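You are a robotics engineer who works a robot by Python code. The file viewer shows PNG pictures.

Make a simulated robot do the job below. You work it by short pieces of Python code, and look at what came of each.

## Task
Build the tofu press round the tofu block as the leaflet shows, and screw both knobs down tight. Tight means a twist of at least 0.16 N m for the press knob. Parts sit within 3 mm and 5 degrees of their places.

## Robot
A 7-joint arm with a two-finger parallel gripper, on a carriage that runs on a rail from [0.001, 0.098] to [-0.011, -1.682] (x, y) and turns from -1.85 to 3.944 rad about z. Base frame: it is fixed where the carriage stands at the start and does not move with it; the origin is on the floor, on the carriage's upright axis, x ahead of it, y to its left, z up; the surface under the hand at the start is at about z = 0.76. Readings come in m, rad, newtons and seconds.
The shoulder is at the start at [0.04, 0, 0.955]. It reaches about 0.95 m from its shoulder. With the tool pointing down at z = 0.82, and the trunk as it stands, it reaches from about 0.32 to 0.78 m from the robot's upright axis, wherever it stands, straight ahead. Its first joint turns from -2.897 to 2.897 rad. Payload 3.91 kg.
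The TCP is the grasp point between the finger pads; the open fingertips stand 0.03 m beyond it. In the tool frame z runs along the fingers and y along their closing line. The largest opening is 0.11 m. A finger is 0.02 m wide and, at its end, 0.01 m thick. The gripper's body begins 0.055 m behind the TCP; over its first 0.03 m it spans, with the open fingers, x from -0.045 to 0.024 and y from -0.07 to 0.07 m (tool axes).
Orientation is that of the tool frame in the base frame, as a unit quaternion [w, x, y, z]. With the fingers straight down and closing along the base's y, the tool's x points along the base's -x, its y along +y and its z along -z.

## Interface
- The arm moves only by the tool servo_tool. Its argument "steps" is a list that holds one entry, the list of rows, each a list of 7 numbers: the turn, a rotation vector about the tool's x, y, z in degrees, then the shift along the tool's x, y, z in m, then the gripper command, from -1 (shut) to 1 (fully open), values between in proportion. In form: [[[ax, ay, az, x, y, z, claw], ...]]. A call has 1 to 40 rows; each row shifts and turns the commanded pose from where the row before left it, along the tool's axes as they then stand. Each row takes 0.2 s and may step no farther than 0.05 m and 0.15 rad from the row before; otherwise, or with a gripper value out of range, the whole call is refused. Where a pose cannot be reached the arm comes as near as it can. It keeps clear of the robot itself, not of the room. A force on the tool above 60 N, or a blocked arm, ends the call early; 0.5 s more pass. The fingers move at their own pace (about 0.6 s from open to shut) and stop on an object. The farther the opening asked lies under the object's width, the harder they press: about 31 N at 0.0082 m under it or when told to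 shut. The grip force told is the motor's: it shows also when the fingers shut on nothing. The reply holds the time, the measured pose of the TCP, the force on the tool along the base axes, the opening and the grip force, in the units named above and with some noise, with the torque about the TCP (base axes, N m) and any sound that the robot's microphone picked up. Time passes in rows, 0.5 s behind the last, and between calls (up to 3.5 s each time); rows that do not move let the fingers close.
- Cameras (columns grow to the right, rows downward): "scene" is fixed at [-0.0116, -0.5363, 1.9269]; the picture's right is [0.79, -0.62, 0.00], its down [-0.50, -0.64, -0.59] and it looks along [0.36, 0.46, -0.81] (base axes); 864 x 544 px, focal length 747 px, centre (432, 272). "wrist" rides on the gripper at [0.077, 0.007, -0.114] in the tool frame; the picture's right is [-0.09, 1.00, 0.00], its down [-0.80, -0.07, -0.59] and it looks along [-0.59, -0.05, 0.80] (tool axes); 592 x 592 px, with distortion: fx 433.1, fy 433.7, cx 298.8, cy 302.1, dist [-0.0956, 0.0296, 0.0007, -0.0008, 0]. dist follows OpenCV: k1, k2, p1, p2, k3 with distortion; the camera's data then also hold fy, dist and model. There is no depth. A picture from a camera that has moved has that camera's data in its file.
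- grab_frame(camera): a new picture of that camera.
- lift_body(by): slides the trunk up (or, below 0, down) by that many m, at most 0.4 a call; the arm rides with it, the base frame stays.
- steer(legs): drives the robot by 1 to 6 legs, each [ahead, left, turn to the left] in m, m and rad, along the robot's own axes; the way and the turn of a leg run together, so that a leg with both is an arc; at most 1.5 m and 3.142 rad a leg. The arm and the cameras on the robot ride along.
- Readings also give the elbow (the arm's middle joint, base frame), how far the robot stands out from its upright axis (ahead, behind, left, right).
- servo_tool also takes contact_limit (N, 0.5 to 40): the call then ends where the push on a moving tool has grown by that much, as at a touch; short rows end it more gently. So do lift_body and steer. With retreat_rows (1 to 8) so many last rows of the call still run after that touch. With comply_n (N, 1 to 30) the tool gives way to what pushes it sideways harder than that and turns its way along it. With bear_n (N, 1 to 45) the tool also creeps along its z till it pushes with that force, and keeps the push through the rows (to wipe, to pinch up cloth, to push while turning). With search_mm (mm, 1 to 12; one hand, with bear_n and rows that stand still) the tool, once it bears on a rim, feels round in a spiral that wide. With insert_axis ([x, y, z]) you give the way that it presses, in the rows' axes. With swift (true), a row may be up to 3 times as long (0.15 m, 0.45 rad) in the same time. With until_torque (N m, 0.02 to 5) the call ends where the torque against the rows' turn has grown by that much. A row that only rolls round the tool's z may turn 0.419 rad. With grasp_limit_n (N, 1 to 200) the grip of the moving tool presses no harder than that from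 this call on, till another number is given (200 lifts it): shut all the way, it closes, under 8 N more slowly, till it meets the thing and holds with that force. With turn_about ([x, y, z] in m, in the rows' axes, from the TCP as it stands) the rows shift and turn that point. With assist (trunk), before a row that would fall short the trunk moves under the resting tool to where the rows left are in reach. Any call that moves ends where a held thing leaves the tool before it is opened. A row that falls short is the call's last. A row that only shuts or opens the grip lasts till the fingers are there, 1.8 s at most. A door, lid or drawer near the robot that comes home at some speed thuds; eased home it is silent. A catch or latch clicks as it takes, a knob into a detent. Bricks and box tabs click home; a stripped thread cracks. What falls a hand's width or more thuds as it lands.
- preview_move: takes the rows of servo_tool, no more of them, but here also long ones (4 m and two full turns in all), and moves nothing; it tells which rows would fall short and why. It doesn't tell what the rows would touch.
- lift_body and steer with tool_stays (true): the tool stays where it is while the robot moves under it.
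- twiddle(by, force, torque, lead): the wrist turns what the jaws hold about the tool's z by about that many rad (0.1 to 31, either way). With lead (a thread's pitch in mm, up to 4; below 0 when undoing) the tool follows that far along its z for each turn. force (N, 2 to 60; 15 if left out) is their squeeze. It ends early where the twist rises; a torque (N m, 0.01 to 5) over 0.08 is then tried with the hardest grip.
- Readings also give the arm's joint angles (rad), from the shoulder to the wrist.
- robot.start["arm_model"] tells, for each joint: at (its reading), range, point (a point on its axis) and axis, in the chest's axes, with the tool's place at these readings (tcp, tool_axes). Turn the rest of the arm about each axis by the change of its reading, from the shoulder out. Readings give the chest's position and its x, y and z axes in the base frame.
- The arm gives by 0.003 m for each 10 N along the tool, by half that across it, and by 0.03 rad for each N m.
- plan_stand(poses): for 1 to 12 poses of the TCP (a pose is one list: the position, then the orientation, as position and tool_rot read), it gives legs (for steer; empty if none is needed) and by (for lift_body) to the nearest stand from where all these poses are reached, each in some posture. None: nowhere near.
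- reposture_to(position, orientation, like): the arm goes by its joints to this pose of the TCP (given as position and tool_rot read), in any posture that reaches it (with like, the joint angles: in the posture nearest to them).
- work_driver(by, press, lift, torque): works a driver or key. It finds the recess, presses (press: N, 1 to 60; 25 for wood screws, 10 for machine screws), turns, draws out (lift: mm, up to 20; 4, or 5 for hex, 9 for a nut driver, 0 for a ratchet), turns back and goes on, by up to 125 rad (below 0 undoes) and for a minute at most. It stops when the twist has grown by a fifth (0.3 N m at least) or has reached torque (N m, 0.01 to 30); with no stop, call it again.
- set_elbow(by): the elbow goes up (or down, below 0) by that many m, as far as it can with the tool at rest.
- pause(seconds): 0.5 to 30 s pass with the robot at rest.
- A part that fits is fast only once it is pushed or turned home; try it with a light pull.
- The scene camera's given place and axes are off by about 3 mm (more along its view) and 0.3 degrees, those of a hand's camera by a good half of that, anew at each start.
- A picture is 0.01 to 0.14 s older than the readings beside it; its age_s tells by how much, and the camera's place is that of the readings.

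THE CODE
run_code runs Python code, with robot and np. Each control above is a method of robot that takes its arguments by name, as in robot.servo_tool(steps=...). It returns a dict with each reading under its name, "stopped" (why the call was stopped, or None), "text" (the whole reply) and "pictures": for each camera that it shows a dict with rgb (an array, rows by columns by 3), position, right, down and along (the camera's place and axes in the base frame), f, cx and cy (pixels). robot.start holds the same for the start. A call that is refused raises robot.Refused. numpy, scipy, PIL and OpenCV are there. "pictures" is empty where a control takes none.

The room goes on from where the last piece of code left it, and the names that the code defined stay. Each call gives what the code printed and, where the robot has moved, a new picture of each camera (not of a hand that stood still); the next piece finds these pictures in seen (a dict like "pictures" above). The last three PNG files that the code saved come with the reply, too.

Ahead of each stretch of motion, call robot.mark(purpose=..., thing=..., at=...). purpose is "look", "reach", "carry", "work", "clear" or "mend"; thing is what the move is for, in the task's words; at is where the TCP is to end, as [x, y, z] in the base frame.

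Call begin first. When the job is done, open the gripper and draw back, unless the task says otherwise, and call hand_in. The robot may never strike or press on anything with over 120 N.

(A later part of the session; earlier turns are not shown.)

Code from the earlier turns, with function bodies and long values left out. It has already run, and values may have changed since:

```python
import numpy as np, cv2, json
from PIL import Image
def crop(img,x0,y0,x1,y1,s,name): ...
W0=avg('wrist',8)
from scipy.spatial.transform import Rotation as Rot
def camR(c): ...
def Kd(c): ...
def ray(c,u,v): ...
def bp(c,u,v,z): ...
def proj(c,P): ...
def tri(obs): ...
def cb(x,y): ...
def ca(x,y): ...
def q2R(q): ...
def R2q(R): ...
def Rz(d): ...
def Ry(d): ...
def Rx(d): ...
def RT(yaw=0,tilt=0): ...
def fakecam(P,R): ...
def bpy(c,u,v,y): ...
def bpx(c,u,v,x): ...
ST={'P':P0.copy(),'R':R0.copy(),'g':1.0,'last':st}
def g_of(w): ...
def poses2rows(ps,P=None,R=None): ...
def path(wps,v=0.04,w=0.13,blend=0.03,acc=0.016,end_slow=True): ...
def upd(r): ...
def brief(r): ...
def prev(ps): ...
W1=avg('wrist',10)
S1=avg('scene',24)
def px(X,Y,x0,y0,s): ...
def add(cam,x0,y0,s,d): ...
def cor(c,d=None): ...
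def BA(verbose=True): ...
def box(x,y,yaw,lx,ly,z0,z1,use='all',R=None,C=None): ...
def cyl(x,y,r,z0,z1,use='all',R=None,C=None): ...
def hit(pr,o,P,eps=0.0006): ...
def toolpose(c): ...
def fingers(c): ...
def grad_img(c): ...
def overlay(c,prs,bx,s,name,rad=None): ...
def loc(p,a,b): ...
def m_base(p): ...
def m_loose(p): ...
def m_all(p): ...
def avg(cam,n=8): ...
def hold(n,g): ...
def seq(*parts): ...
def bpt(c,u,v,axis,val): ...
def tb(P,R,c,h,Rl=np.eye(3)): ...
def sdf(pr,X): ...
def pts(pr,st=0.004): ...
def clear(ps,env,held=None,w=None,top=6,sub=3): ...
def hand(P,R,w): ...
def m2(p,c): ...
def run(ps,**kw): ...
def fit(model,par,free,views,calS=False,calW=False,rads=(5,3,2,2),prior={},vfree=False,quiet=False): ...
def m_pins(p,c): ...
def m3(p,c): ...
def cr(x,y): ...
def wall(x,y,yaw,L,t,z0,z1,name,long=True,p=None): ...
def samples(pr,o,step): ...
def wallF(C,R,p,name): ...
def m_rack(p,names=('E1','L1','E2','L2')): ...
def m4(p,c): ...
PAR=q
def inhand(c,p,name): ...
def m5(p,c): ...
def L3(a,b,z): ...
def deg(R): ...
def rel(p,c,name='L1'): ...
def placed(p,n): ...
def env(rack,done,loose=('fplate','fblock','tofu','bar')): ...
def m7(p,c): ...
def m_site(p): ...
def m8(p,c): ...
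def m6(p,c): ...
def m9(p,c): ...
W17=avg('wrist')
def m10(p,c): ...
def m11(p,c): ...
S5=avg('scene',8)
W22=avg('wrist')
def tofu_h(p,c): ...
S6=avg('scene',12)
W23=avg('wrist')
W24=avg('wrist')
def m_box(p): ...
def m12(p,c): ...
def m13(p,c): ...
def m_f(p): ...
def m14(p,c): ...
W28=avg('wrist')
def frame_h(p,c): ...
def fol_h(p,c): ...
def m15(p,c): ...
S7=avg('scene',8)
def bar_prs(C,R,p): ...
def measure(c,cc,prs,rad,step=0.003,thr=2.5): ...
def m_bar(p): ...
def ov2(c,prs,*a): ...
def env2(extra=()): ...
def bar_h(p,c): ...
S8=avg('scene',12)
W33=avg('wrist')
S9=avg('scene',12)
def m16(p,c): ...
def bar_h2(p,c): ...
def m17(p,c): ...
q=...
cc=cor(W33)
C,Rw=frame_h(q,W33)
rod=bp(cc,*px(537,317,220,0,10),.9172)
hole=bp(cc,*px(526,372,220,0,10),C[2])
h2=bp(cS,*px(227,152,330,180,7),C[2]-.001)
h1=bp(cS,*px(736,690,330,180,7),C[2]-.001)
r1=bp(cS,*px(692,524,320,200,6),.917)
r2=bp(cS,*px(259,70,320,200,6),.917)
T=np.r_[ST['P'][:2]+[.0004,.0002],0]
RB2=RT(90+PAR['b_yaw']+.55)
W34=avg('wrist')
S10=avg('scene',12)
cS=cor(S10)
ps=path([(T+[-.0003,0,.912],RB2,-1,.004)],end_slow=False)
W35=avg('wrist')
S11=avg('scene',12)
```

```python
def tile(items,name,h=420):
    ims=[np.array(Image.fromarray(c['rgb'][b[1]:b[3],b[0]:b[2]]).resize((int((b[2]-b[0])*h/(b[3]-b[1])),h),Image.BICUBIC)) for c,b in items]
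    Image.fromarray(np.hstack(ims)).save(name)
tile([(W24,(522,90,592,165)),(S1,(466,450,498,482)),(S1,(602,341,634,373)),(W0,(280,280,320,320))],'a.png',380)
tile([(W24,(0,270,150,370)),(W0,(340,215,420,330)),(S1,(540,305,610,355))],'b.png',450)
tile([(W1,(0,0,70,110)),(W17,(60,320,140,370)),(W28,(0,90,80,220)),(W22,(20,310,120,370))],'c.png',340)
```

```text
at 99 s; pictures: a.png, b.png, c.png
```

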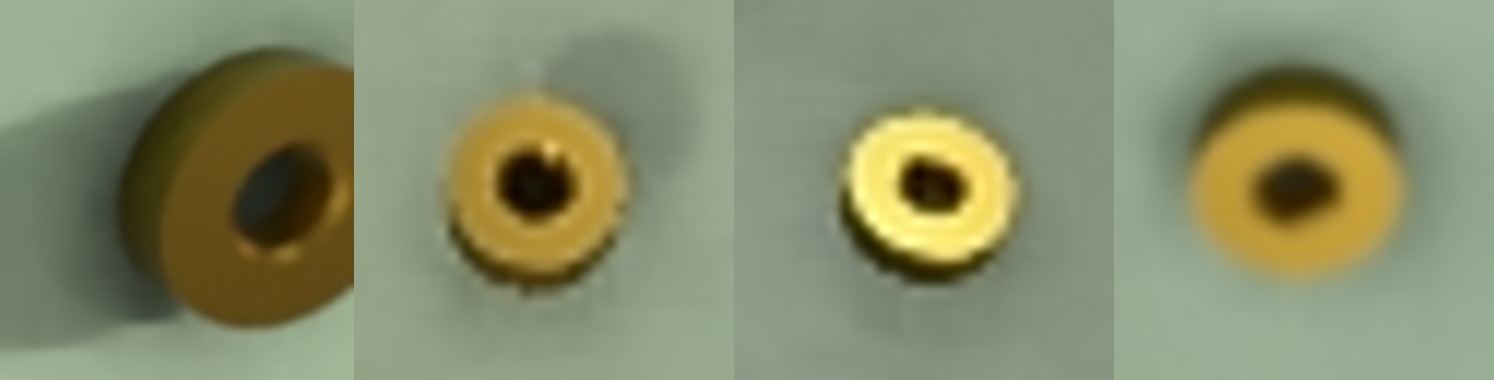

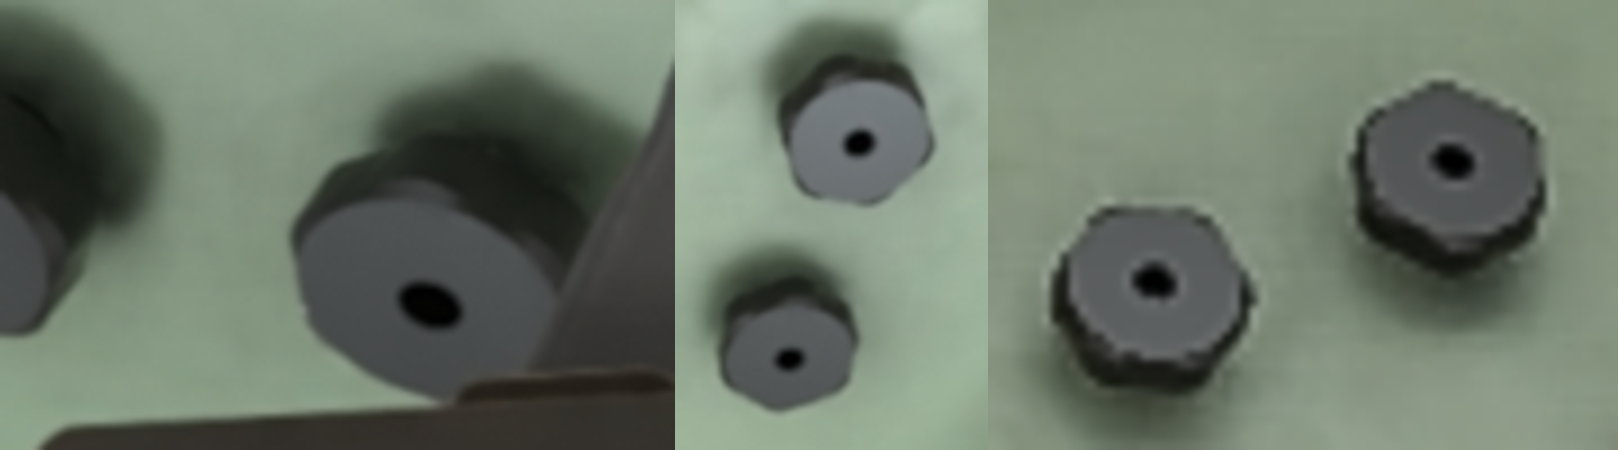

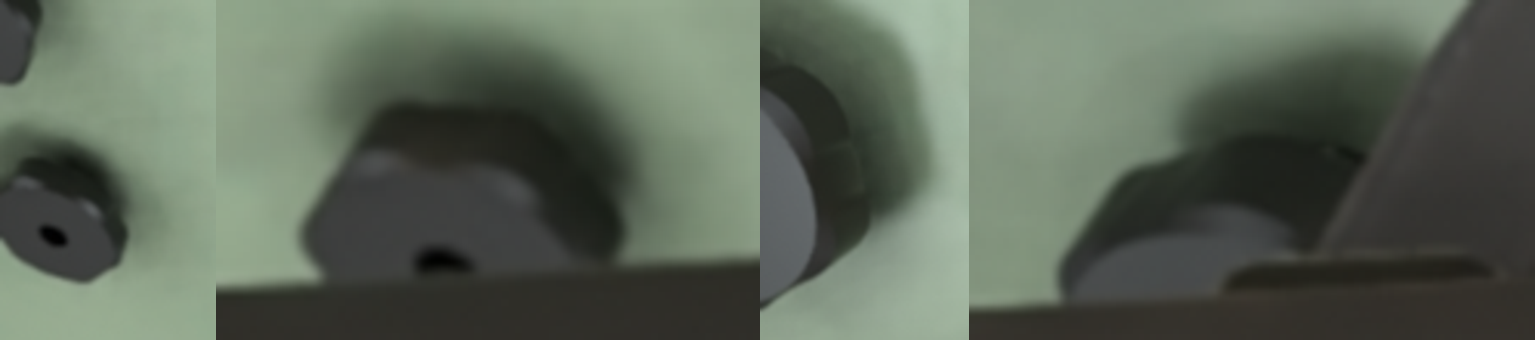

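```python
def sp_prs(C,R,p,n):
    d={n:dict(t='c',C=C-R[:,2]*p['sh']/2,R=R,h=np.array([p['sr'],p['sr'],p['sh']/2]),use='all')}
    d[n+'h']=dict(t='c',C=C-R[:,2]*.0005,R=R,h=np.array([p['shr'],p['shr'],5e-5]),use='top',ghost=1,noocc=1);return d
def m_sp(p):
    d={}
    for n in('s1','s2'): d.update(sp_prs(np.array([p[n+'x'],p[n+'y'],p['zt']+p['sh']]),np.eye(3),p,n))
    return d
cS=cor(S1)
a=bp(cS,481.0,465.1,.769);b=bp(cS,618.1,356.4,.769);print(a,b)
qs=dict(PAR);qs.update(s1x=a[0],s1y=a[1],s2x=b[0],s2y=b[1],sr=.012,sh=.008,shr=.0045,zt=.7605)
qs=fit(lambda p:m_sp(p),qs,['s1x','s1y','s2x','s2y','sr','sh','shr','zt'],[S1,W0,W24,W23],rads=(5,3,2),vfree=True,prior={'zt':(.7605,.001)})
V=fit.views
ov2(V[2],m_sp(qs),(522,90,592,165),8,'a.png')
kS=[(540+(1154-988)/9-.5,305+281/9-.5),(540+(1452-988)/9-.5,305+160/9-.5)]
s=450/115;kW=[(340+(859-675)/s-.5,215+143/s-.5),(340+(790-675)/s-.5,215+358/s-.5)]
print('k1',tri([(cS,*kS[0]),(cor(W0),*kW[0]),(cor(W24),429/4.5-.5,270+305/4.5-.5)]))
s1=340/110
print('k2',tri([(cS,*kS[1]),(cor(W0),*kW[1]),(cor(W1),53/s1-.5,236/s1-.5),(cor(W17),60+(444-216)/6.8-.5,320+263/6.8-.5)]))
```

```text
[ 0.3257 -0.224   0.769 ] [ 0.6446 -0.2217  0.769 ]
fit {0: (93, 0.13), 1: (60, 0.23), 2: (48, 0.22)}
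s1x=0.3260(0.0002), s1y=-0.2238(0.0003), s2x=0.6457(0.0004), s2y=-0.2211(0.0003), sr=0.0118(0.0001), sh=0.0081(0.0004), shr=0.0044(0.0001), zt=0.7594(0.0007)
[[ 0.   0.   0.  -0.  -0.   0. ]
 [ 0.9  0.8  0.6  0.3 -0.7  0.3]
 [-0.5  1.9  0.9  0.3  0.3 -0.5]
 [ 0.   0.   0.   0.   0.   0. ]]
k1 (array([ 0.5871, -0.129 ,  0.7758]), [array([0.4, 0.6]), array([0.8, 0.7]), array([1.1, 0.5])])
k2 (array([ 0.6438, -0.1487,  0.7677]), [array([-2.9,  6.9]), array([ -2.6, -10.9]), array([ -5.4, -14.9]), array([ 9.4, 38.3])])
at 99 s; pictures: a.png
```

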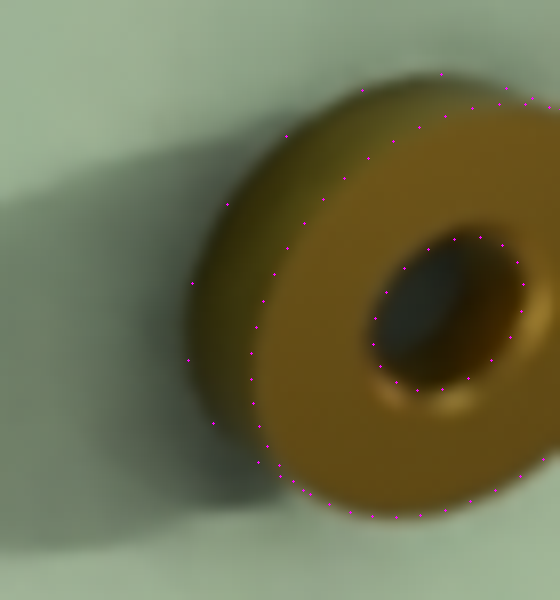

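```python
for k in('s1x','s1y','s2x','s2y','sr','sh','shr'): PAR[k]=qs[k]
def env3():
    E=env2();E['bar']=box(PAR['bx'],PAR['by'],PAR['b_yaw'],.034,.248,.883,.901);E['dish']=box(.46,-.207,0,.095,.125,.76,.775);return E
P=ST['P'].copy();go=g_of(.048)
G=np.array([PAR['s1x']-.0005,PAR['s1y'],.7918]);RG=RT(80)
ps=seq(lambda:[(P,ST['R'],go)],lambda:path([(P+[0,0,.055],None,go,.03),((.385,-.04,.965),RT(86),g_of(.045)),(G+[.005,.02,.08],RG,g_of(.044)),(G+[0,0,.018],RG,g_of(.04),.025)],blend=.035))
clear(ps,env3(),top=8);prev(ps)
robot.mark(purpose='clear',thing='cross bar',at=P.tolist())
r=run(ps[:1])
robot.mark(purpose='reach',thing='first washer',at=G.tolist())
r=run(ps[1:])
W36=avg('wrist');print(toolpose(W36)[0],deg(toolpose(W36)[1]))
def sp_h(p,c):
    C,Rw=frame_h(p,c);return sp_prs(C,Rw,p,'s')
q=dict(PAR);q.update(hx=0,hy=0,hz=.0415,h_yaw=0,hr_a=0,hp_a=0)
q=fit(sp_h,q,['hx','hy','hz','sh','shr'],[W36],rads=(9,6,3,2),prior={'hz':(.0415,.0015)})
ov2(W36,sp_h(q,W36),(220,130,370,280),6,'a.png')
```

```text
n 16 clear: [(('tip-1', 'bar'), np.float64(-5.2), 0), (('tip1', 'bar'), np.float64(-5.2), 0), (('tip-1', 'fblock'), np.float64(4.2), 0), (('tip1', 'fblock'), np.float64(4.2), 0), (('fin-1', 'bar'), np.float64(14.2), 0), (('fin1', 'bar'), np.float64(14.2), 0), (('tip-1', 'rod-1'), np.float64(20.6), 5), (('fin-1', 'fblock'), np.float64(31.2), 0)]
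16 every row is in reach
t 99.2 pos [0.4206, 0.0837, 0.9182] rot [ 0.    0.   90.08] F [0.3, 0.4, 0.0] T [0.01, -0.02, -0.03] w 0.0484 gf 0.1 stop None
    mean force: [0.17, 0.09, 0.03]
    joint angles: [-0.014, 0.14, 0.22, 2.131, -0.038, 0.873, -1.314]
    joints allow a turn about the tool's z of: [4.363, -1.745]
t 102.8 pos [0.3275, -0.2239, 0.8107] rot [ 0.    0.   80.02] F [0.3, -0.3, 0.7] T [-0.01, 0.02, 0.01] w 0.0398 gf 0.0 stop None
    joint angles: [0.499, 0.307, -0.18, 2.307, 0.103, 0.536, -2.154]
    joints allow a turn about the tool's z of: [6.109, -2.094]
[ 0.3268 -0.224   0.8119] [ 0.08  0.19 79.97]
fit {0: (1, 0.0)}
hx=-0.0011(0.0260), hy=-0.0019(0.0150), hz=0.0415(0.0015), sh=0.0081(0.0300), shr=0.0044(0.0300)
at 103 s; pictures: scene, wrist, a.png
```

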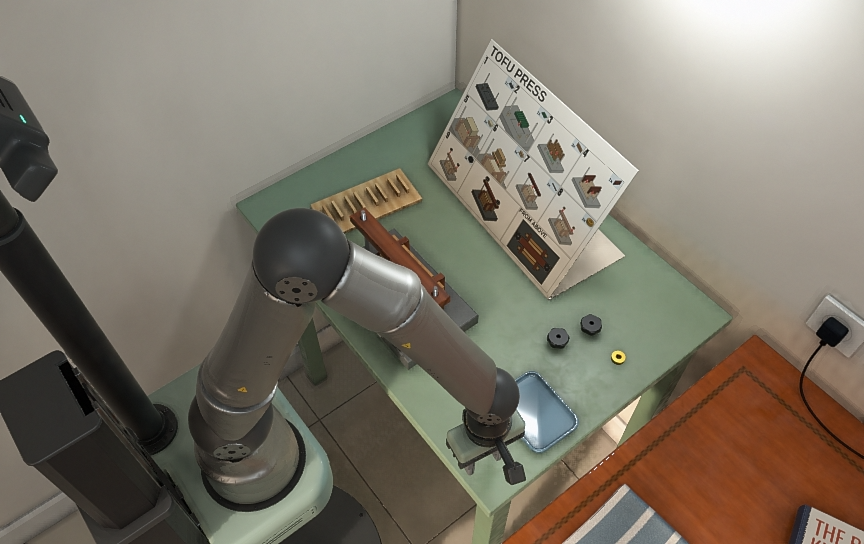

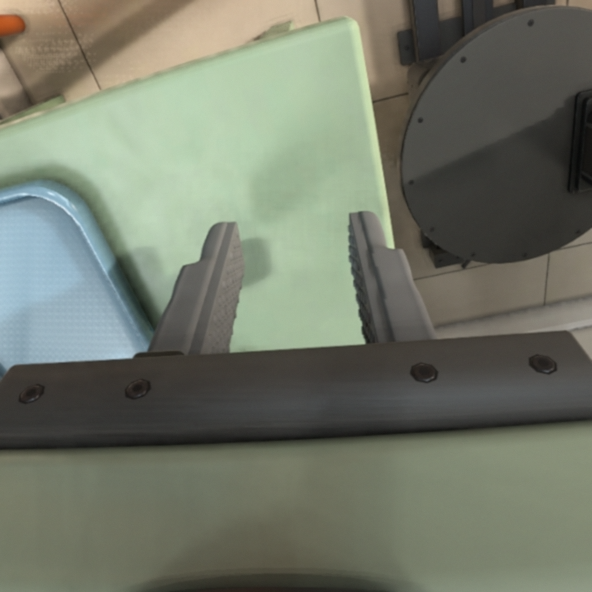

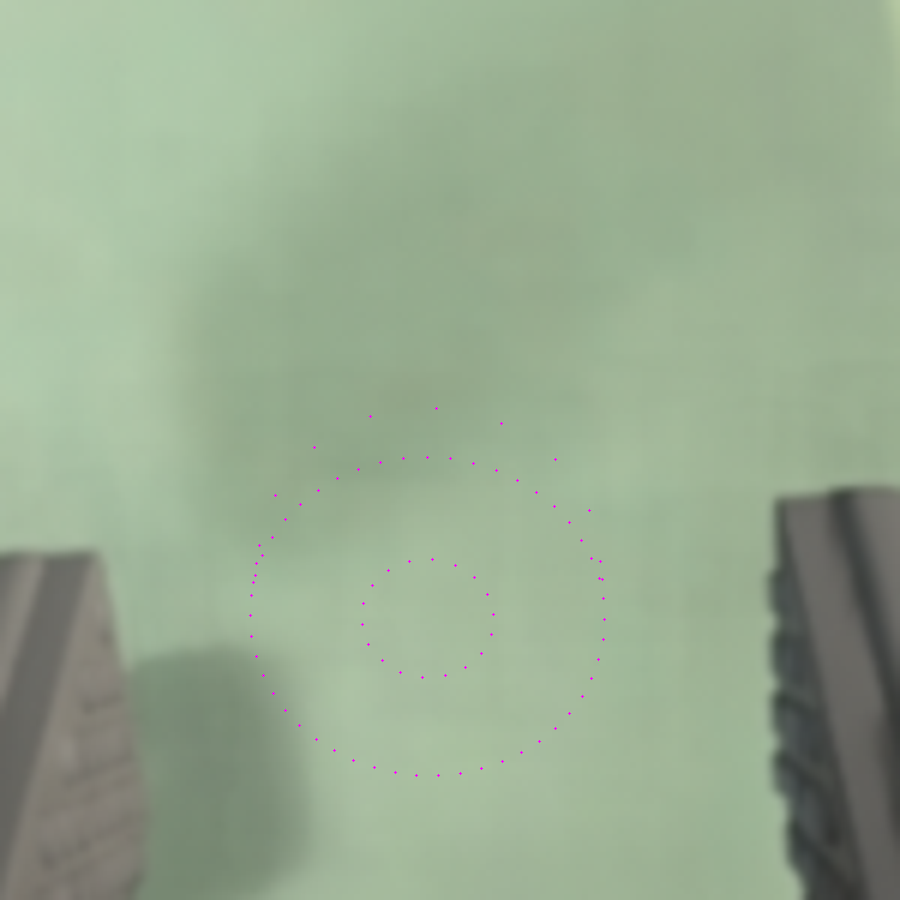

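```python
S12=avg('scene',12)
for n,S in [('S1',S1),('S5',S5),('S6',S6),('S7',S7),('S8',S8),('S9',S9),('S11',S11),('S12',S12)]: print(n,S['rgb'][465,476],S['rgb'][461,484],S['rgb'][356,613])
def yellow(S):
    h=cv2.cvtColor(S['rgb'],cv2.COLOR_RGB2HSV);m=((h[...,0]>=19)&(h[...,0]<=32)&(h[...,1]>140)&(h[...,2]>70)).astype(np.uint8)
    n,l,s,c=cv2.connectedComponentsWithStats(m);return [(c[i].round().tolist(),int(s[i,4])) for i in range(1,n) if s[i,4]>=6]
for n,S in [('S5',S5),('S7',S7),('S11',S11),('S12',S12)]: print(n,yellow(S))
d=np.abs(S5['rgb'].astype(int)-S11['rgb'].astype(int)).max(2);Image.fromarray(np.clip(d*5,0,255).astype(np.uint8)).resize((1728,1088)).save('a.png')
Image.fromarray(S11['rgb']).resize((1728,1088),Image.LANCZOS).save('b.png')
```

```text
S1 [172 139  52] [186 151  55] [247 232 116]
S5 [171 139  52] [187 151  55] [247 232 116]
S6 [126  98  34] [124  97  32] [247 231 116]
S7 [172 139  52] [186 150  55] [247 231 116]
S8 [171 139  52] [185 150  55] [247 232 116]
S9 [172 139  52] [186 151  55] [247 232 116]
S11 [172 140  52] [186 151  55] [247 232 116]
S12 [143 156 132] [140 154 129] [247 232 116]
S5 [([589.0, 222.0], 23), ([620.0, 356.0], 39), ([481.0, 466.0], 140)]
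S7 [([589.0, 222.0], 23), ([620.0, 356.0], 38), ([255.0, 360.0], 8), ([481.0, 466.0], 140)]
S11 [([345.0, 191.0], 10), ([589.0, 222.0], 23), ([619.0, 356.0], 38), ([247.0, 368.0], 23), ([481.0, 466.0], 140)]
S12 [([590.0, 222.0], 23), ([407.0, 345.0], 15), ([620.0, 356.0], 39), ([242.0, 390.0], 28)]
at 103 s; pictures: a.png, b.png
```

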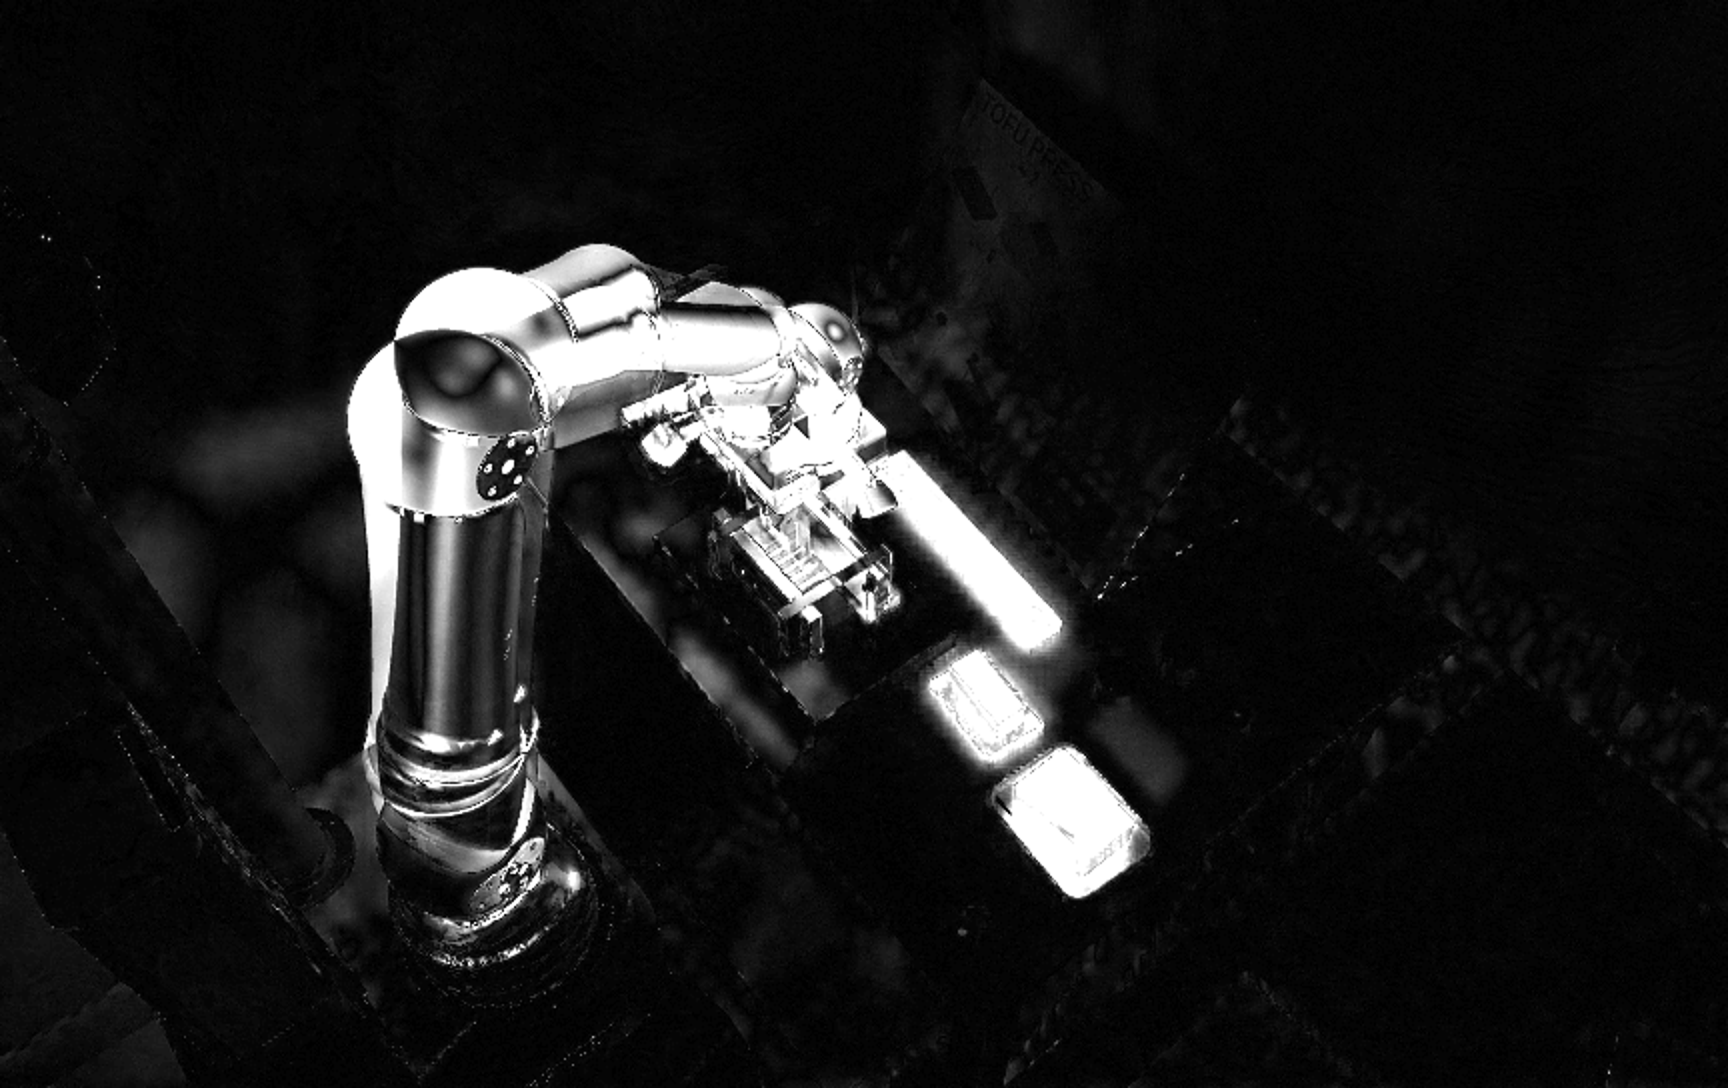

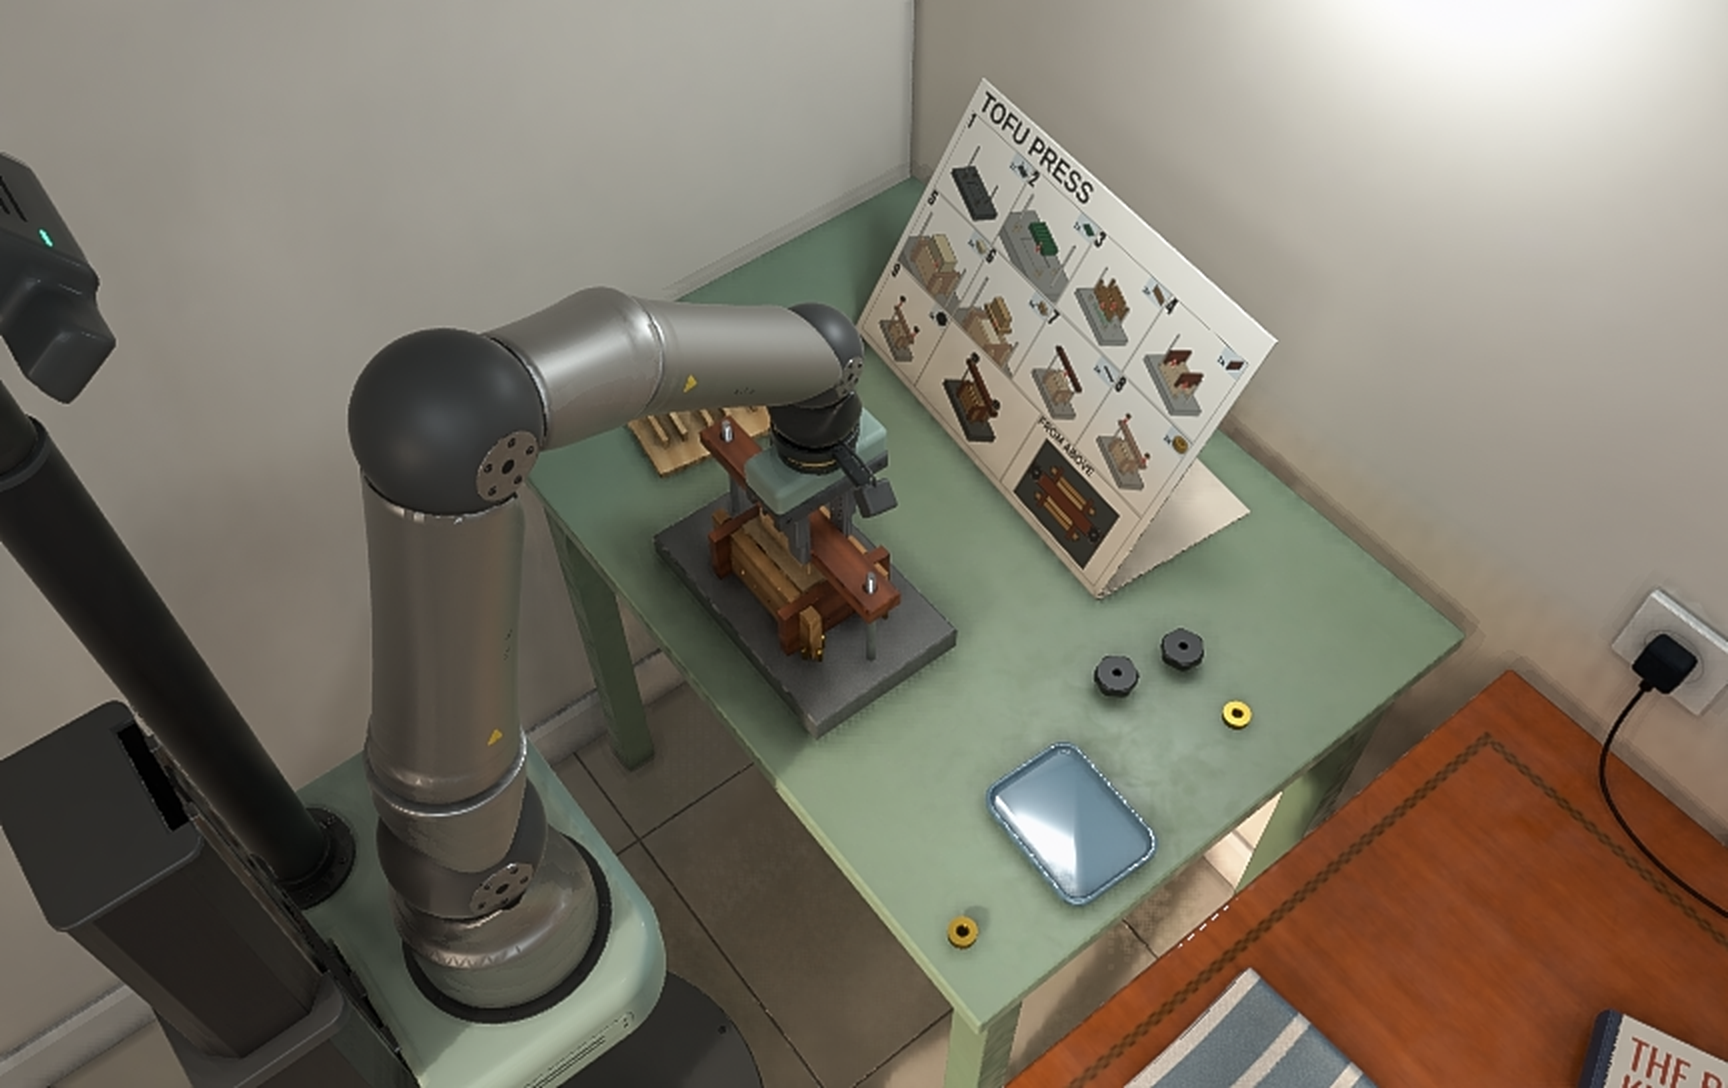

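```python
W36b=avg('wrist',10)
crop(W36b['rgb'],0,0,592,400,2.6,'a.png')
crop(S12['rgb'],330,270,680,544,4.5,'b.png')
d=np.abs(S12['rgb'].astype(int)-S11['rgb'].astype(int)).max(2);Image.fromarray(np.clip(d*5,0,255).astype(np.uint8)).resize((1728,1088)).save('c.png')
print(r['text'])
```

```text
clock: 102.8
position: [0.3275, -0.2239, 0.8107]
tool_rot: [0.0, -0.643, 0.766, 0.0]
contact_force: [0.3, -0.3, 0.7]
ft_torque: [-0.01, 0.02, 0.01]
gripper_width: 0.0398
grasp_force: 0.0
joint angles: [0.499, 0.307, -0.18, 2.307, 0.103, 0.536, -2.154]
elbow: [0.172, -0.0797, 1.306]
joints allow a turn about the tool's z of: [6.109, -2.094]
trunk travel left (down, up): [-0.4, 0.19]
robot x, y, heading: [-0.0015, -0.0017, 0.001]
stands out: [0.388, 0.209, 0.309, 1.893]
chest position: [-0.0006, -0.0001, 0.9549]
chest axes: [[1.0, 0.0, 0.0], [0.0, 1.0, 0.0], [0.0, 0.0, 1.0]]
at 103 s; pictures: a.png, b.png, c.png
```

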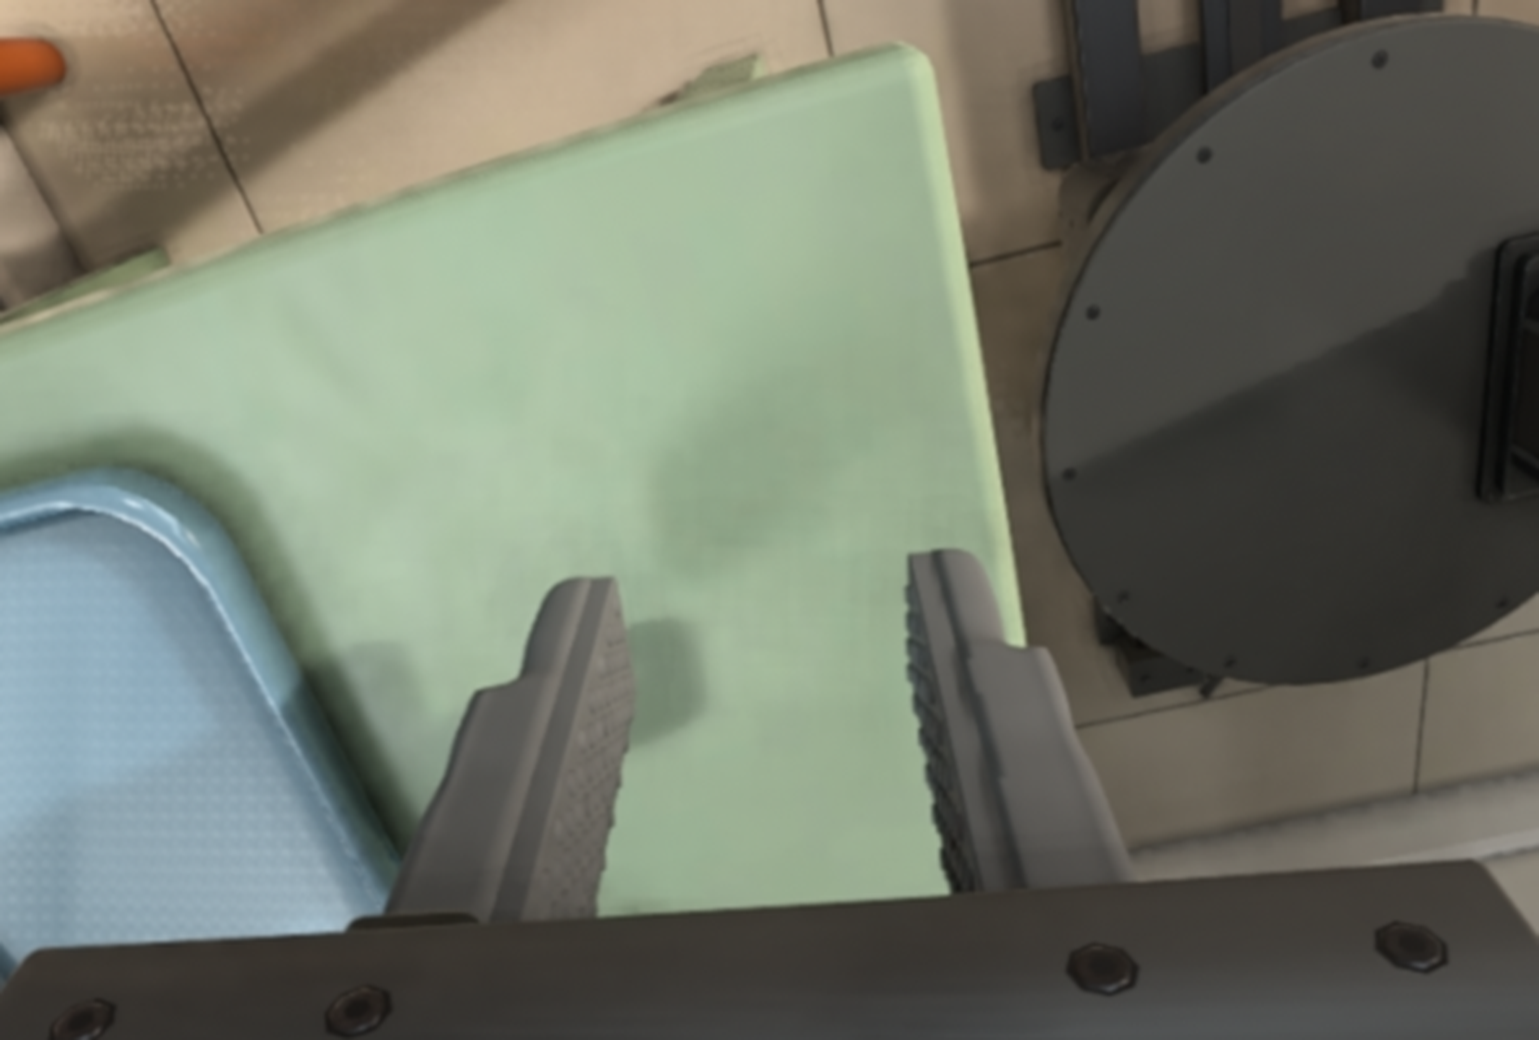

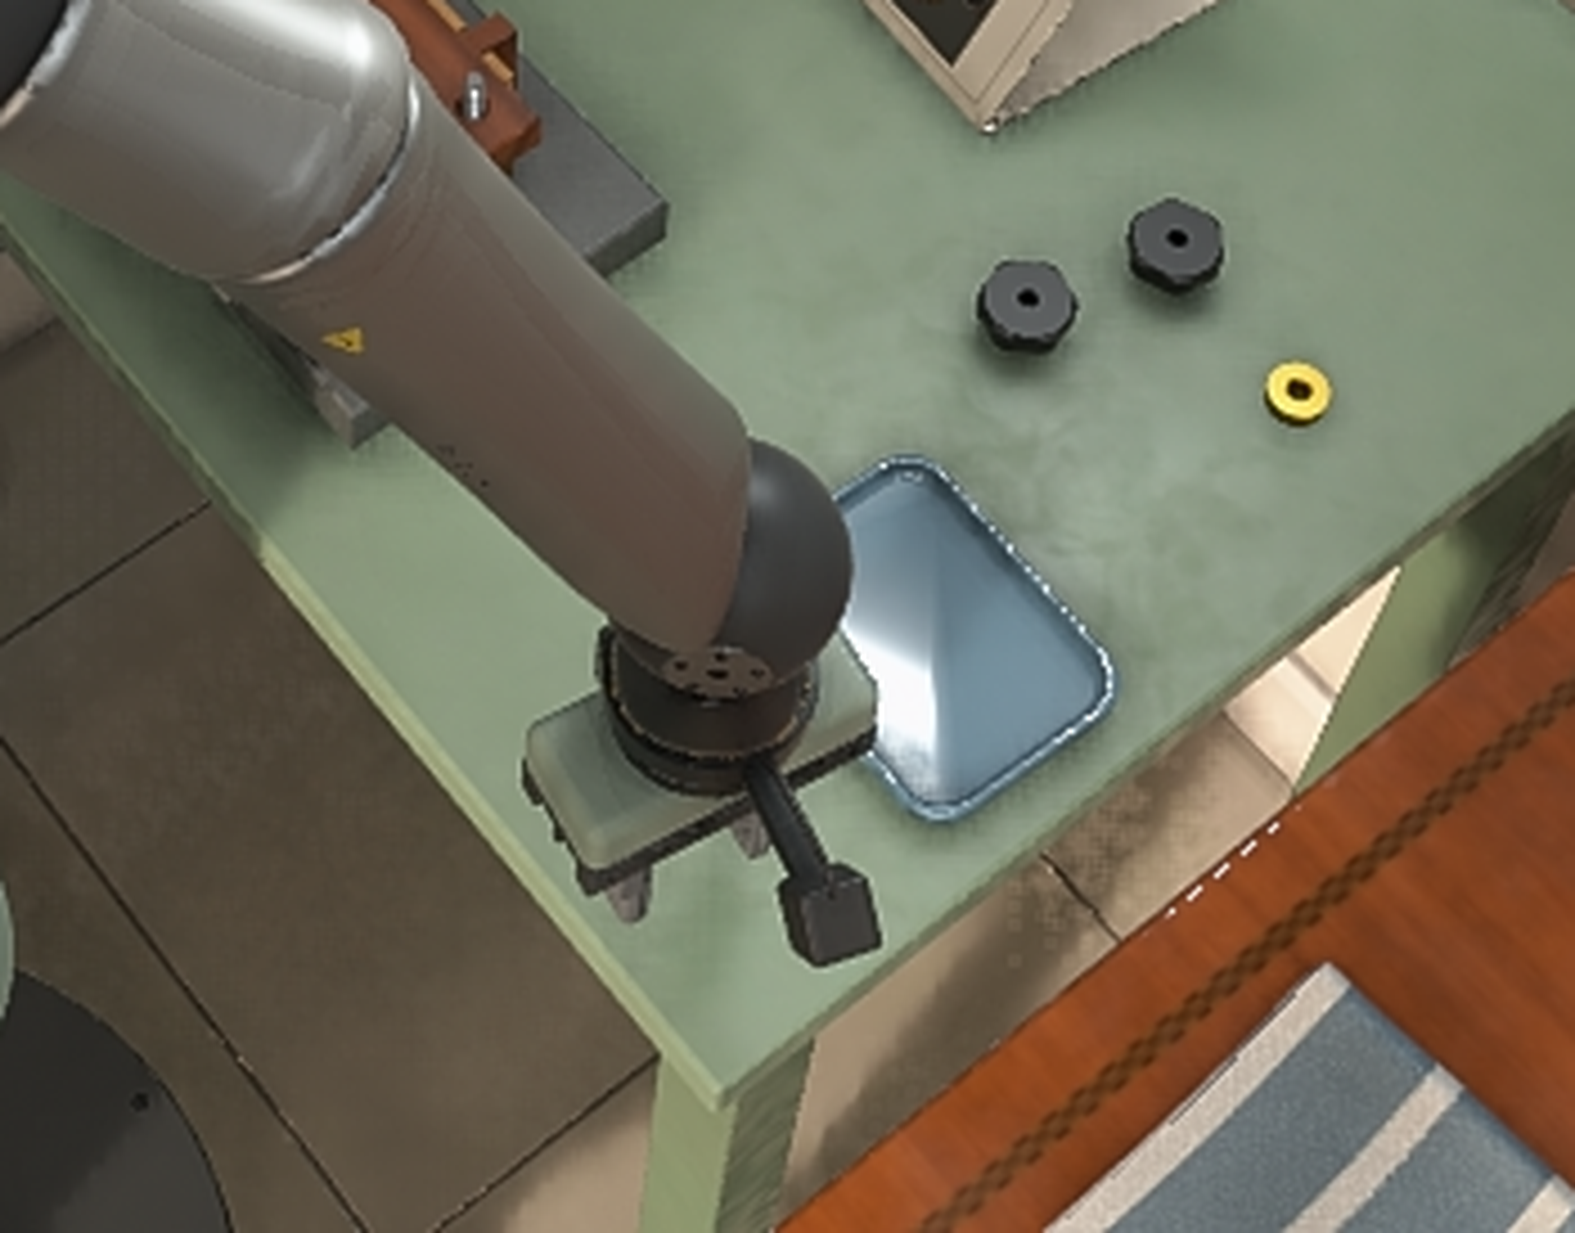

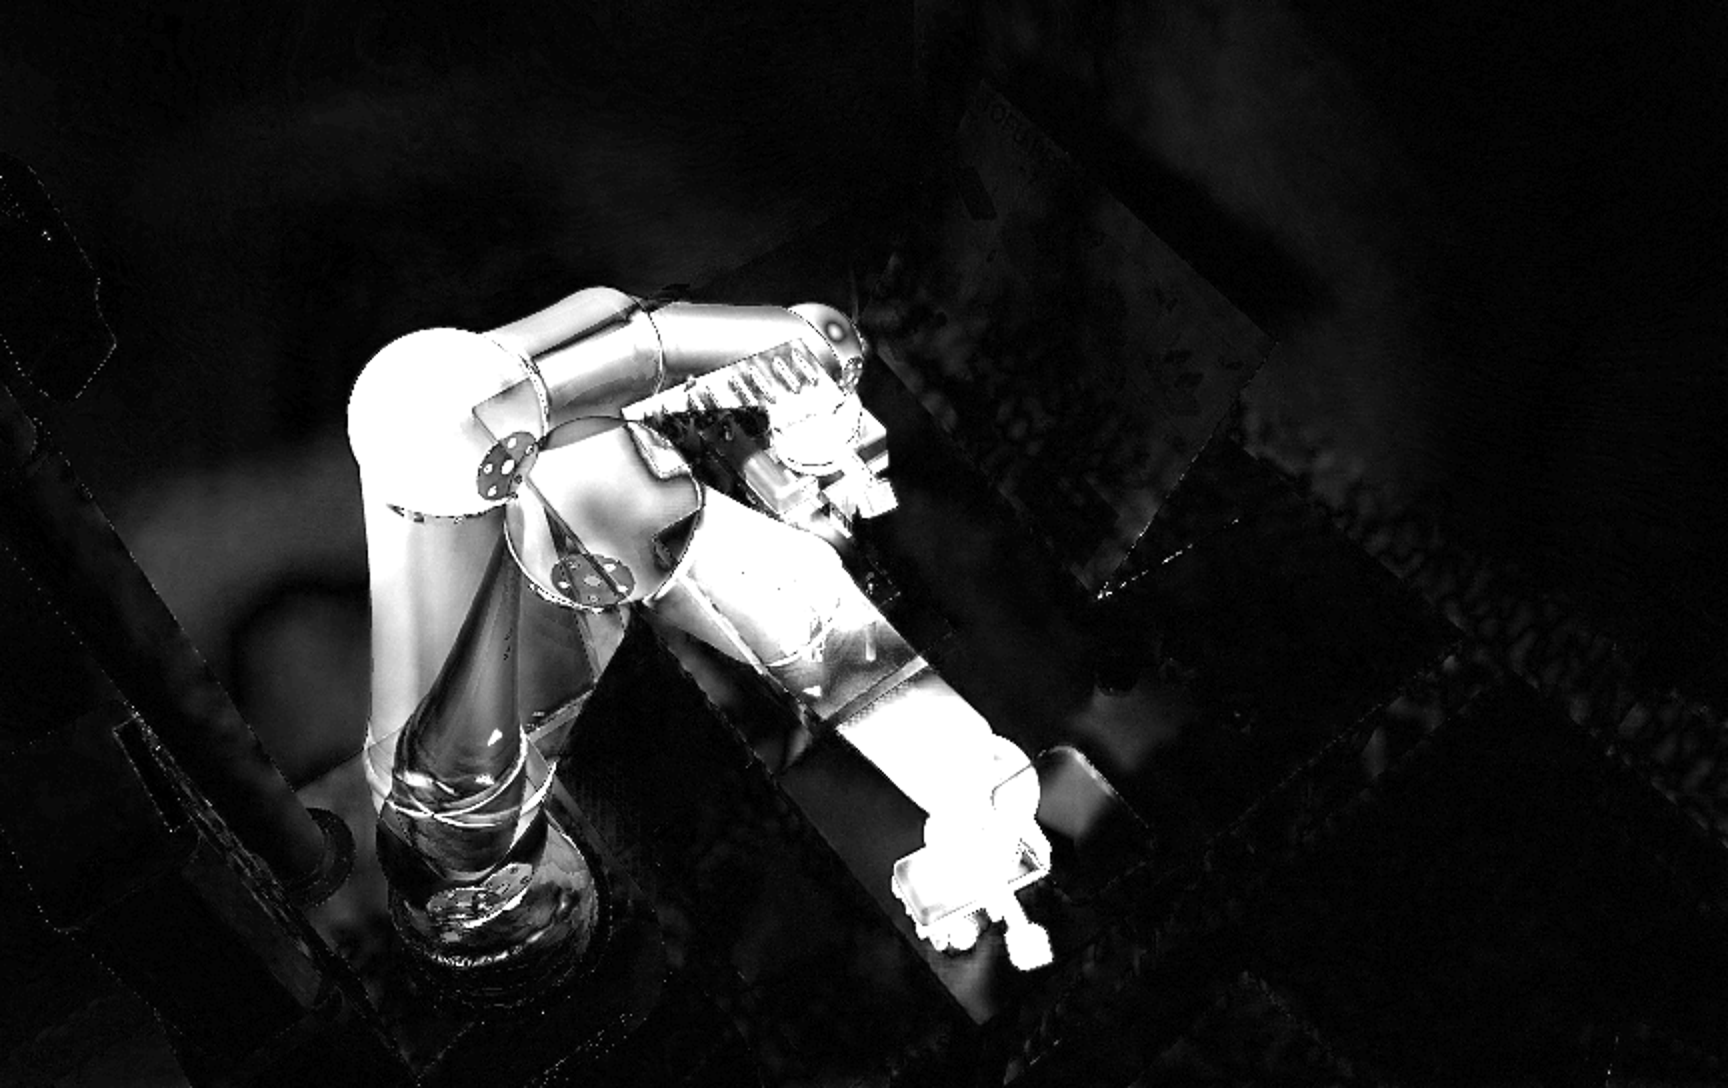

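```python
P=ST['P'].copy()
G=np.array([PAR['s2x']-.0012,PAR['s2y']-.0003,.7912]);RG=RT(70)
ps=path([(P+[.01,0,.05],None,g_of(.04)),((.50,-.222,.875),RT(75),g_of(.042)),(G+[-.01,0,.06],RG,g_of(.042)),(G+[0,0,.018],RG,g_of(.04),.025)],blend=.035)
clear(ps,env3(),top=4)
robot.mark(purpose='reach',thing='washer',at=G.tolist())
r=run(ps)
W37=avg('wrist');print(toolpose(W37)[0],deg(toolpose(W37)[1]))
S13=avg('scene',12);print(yellow(S13))
q=dict(PAR);q.update(hx=0,hy=0,hz=.0415,h_yaw=0,hr_a=0,hp_a=0)
q=fit(sp_h,q,['hx','hy','hz','sh','shr'],[W37],rads=(9,6,3,2),prior={'hz':(.0415,.0015)})
ov2(W37,sp_h(q,W37),(220,130,370,280),6,'a.png')
```

```text
n 13 clear: []
t 106.2 pos [0.6457, -0.2214, 0.8113] rot [-0.24 -0.12 70.3 ] F [0.7, -0.1, 0.2] T [-0.01, 0.0, -0.03] w 0.0398 gf 0.2 stop None
    joint angles: [0.269, 0.881, -0.141, 1.236, 0.126, 1.03, -1.651]
    joints allow a turn about the tool's z of: [5.061, -1.92]
[ 0.6468 -0.2212  0.8124] [-0.17  0.01 70.38]
[([590.0, 222.0], 23), ([556.0, 276.0], 20), ([618.0, 357.0], 92), ([315.0, 378.0], 26), ([474.0, 413.0], 114)]
fit {0: (64, 0.11)}
hx=0.0015(0.0004), hy=-0.0013(0.0001), hz=0.0410(0.0008), sh=0.0004(0.0005), shr=0.0052(0.0001)
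at 106 s; pictures: scene, wrist, a.png
```

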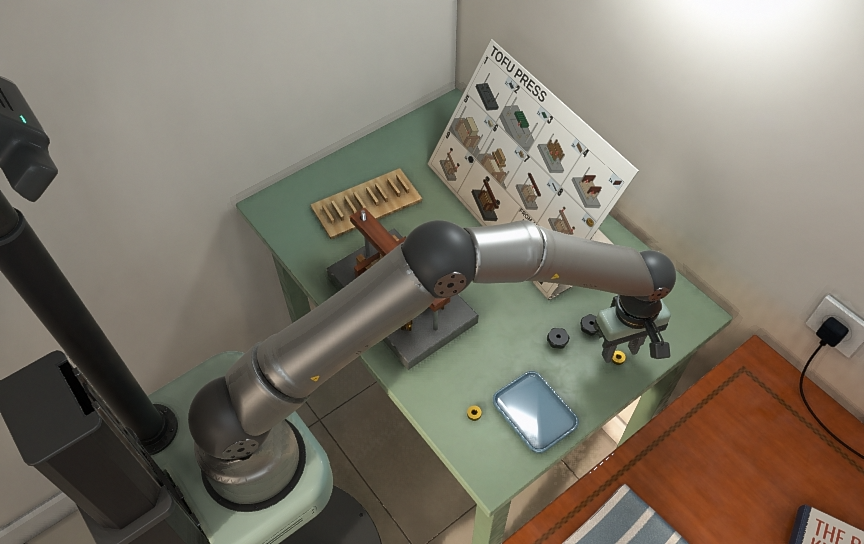

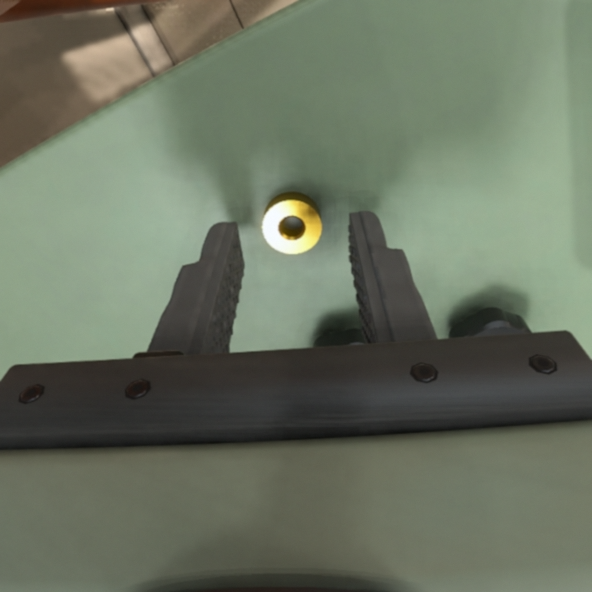

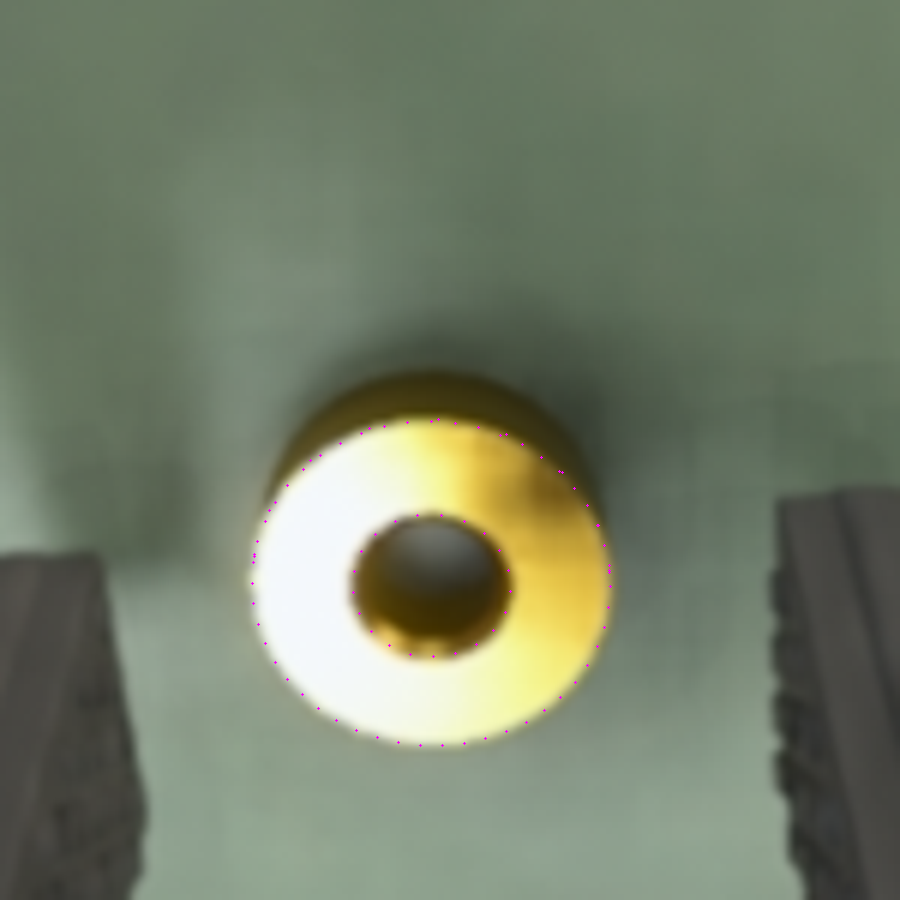

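```python
G=ST['P']+ST['R']@np.array([.0005,-.0013,0]);G[2]=.7900
ps=path([(G+[0,0,.008],RG,g_of(.037),.005),(G,RG,g_of(.034),.004)],blend=.003)
r=run(ps,contact_limit=5)
P=ST['P'].copy()
if r['stopped']: P[2]+=.001
r=run([(P,RG,-1)])
W38=avg('wrist');print(toolpose(W38)[0],deg(toolpose(W38)[1]))
q.update(hx=0,hy=0,hz=.0235,sh=.008,sr=.012,shr=.0052)
q=fit(sp_h,q,['hx','hy','hz','shr'],[W38],rads=(6,4,3,2),prior={'hz':(.0235,.001)})
ov2(W38,sp_h(q,W38),(220,170,370,320),6,'a.png')
```

```text
t 107.9 pos [0.6484, -0.2212, 0.7923] rot [-0.12  0.   70.3 ] F [0.5, -0.1, 1.4] T [-0.02, 0.01, -0.02] w 0.0338 gf 0.1 stop None
    joint angles: [0.272, 0.911, -0.136, 1.236, 0.126, 1.0, -1.651]
    joints allow a turn about the tool's z of: [5.061, -1.92]
t 108.5 pos [0.6484, -0.2212, 0.7922] rot [-0.12  0.   70.3 ] F [-0.3, 0.2, 0.6] T [0.03, -0.01, 0.03] w 0.0229 gf 31.3 stop None
    mean force: [0.3, 0.17, 0.04]
    joint angles: [0.272, 0.911, -0.136, 1.236, 0.126, 1.0, -1.651]
    joints allow a turn about the tool's z of: [5.061, -1.92]
[ 0.6466 -0.2229  0.7924] [-0.09  0.03 70.33]
fit {0: (52, 0.26)}
hx=0.0004(0.0004), hy=0.0000(0.0001), hz=0.0238(0.0008), shr=0.0053(0.0001)
at 109 s; pictures: scene, wrist, a.png
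```

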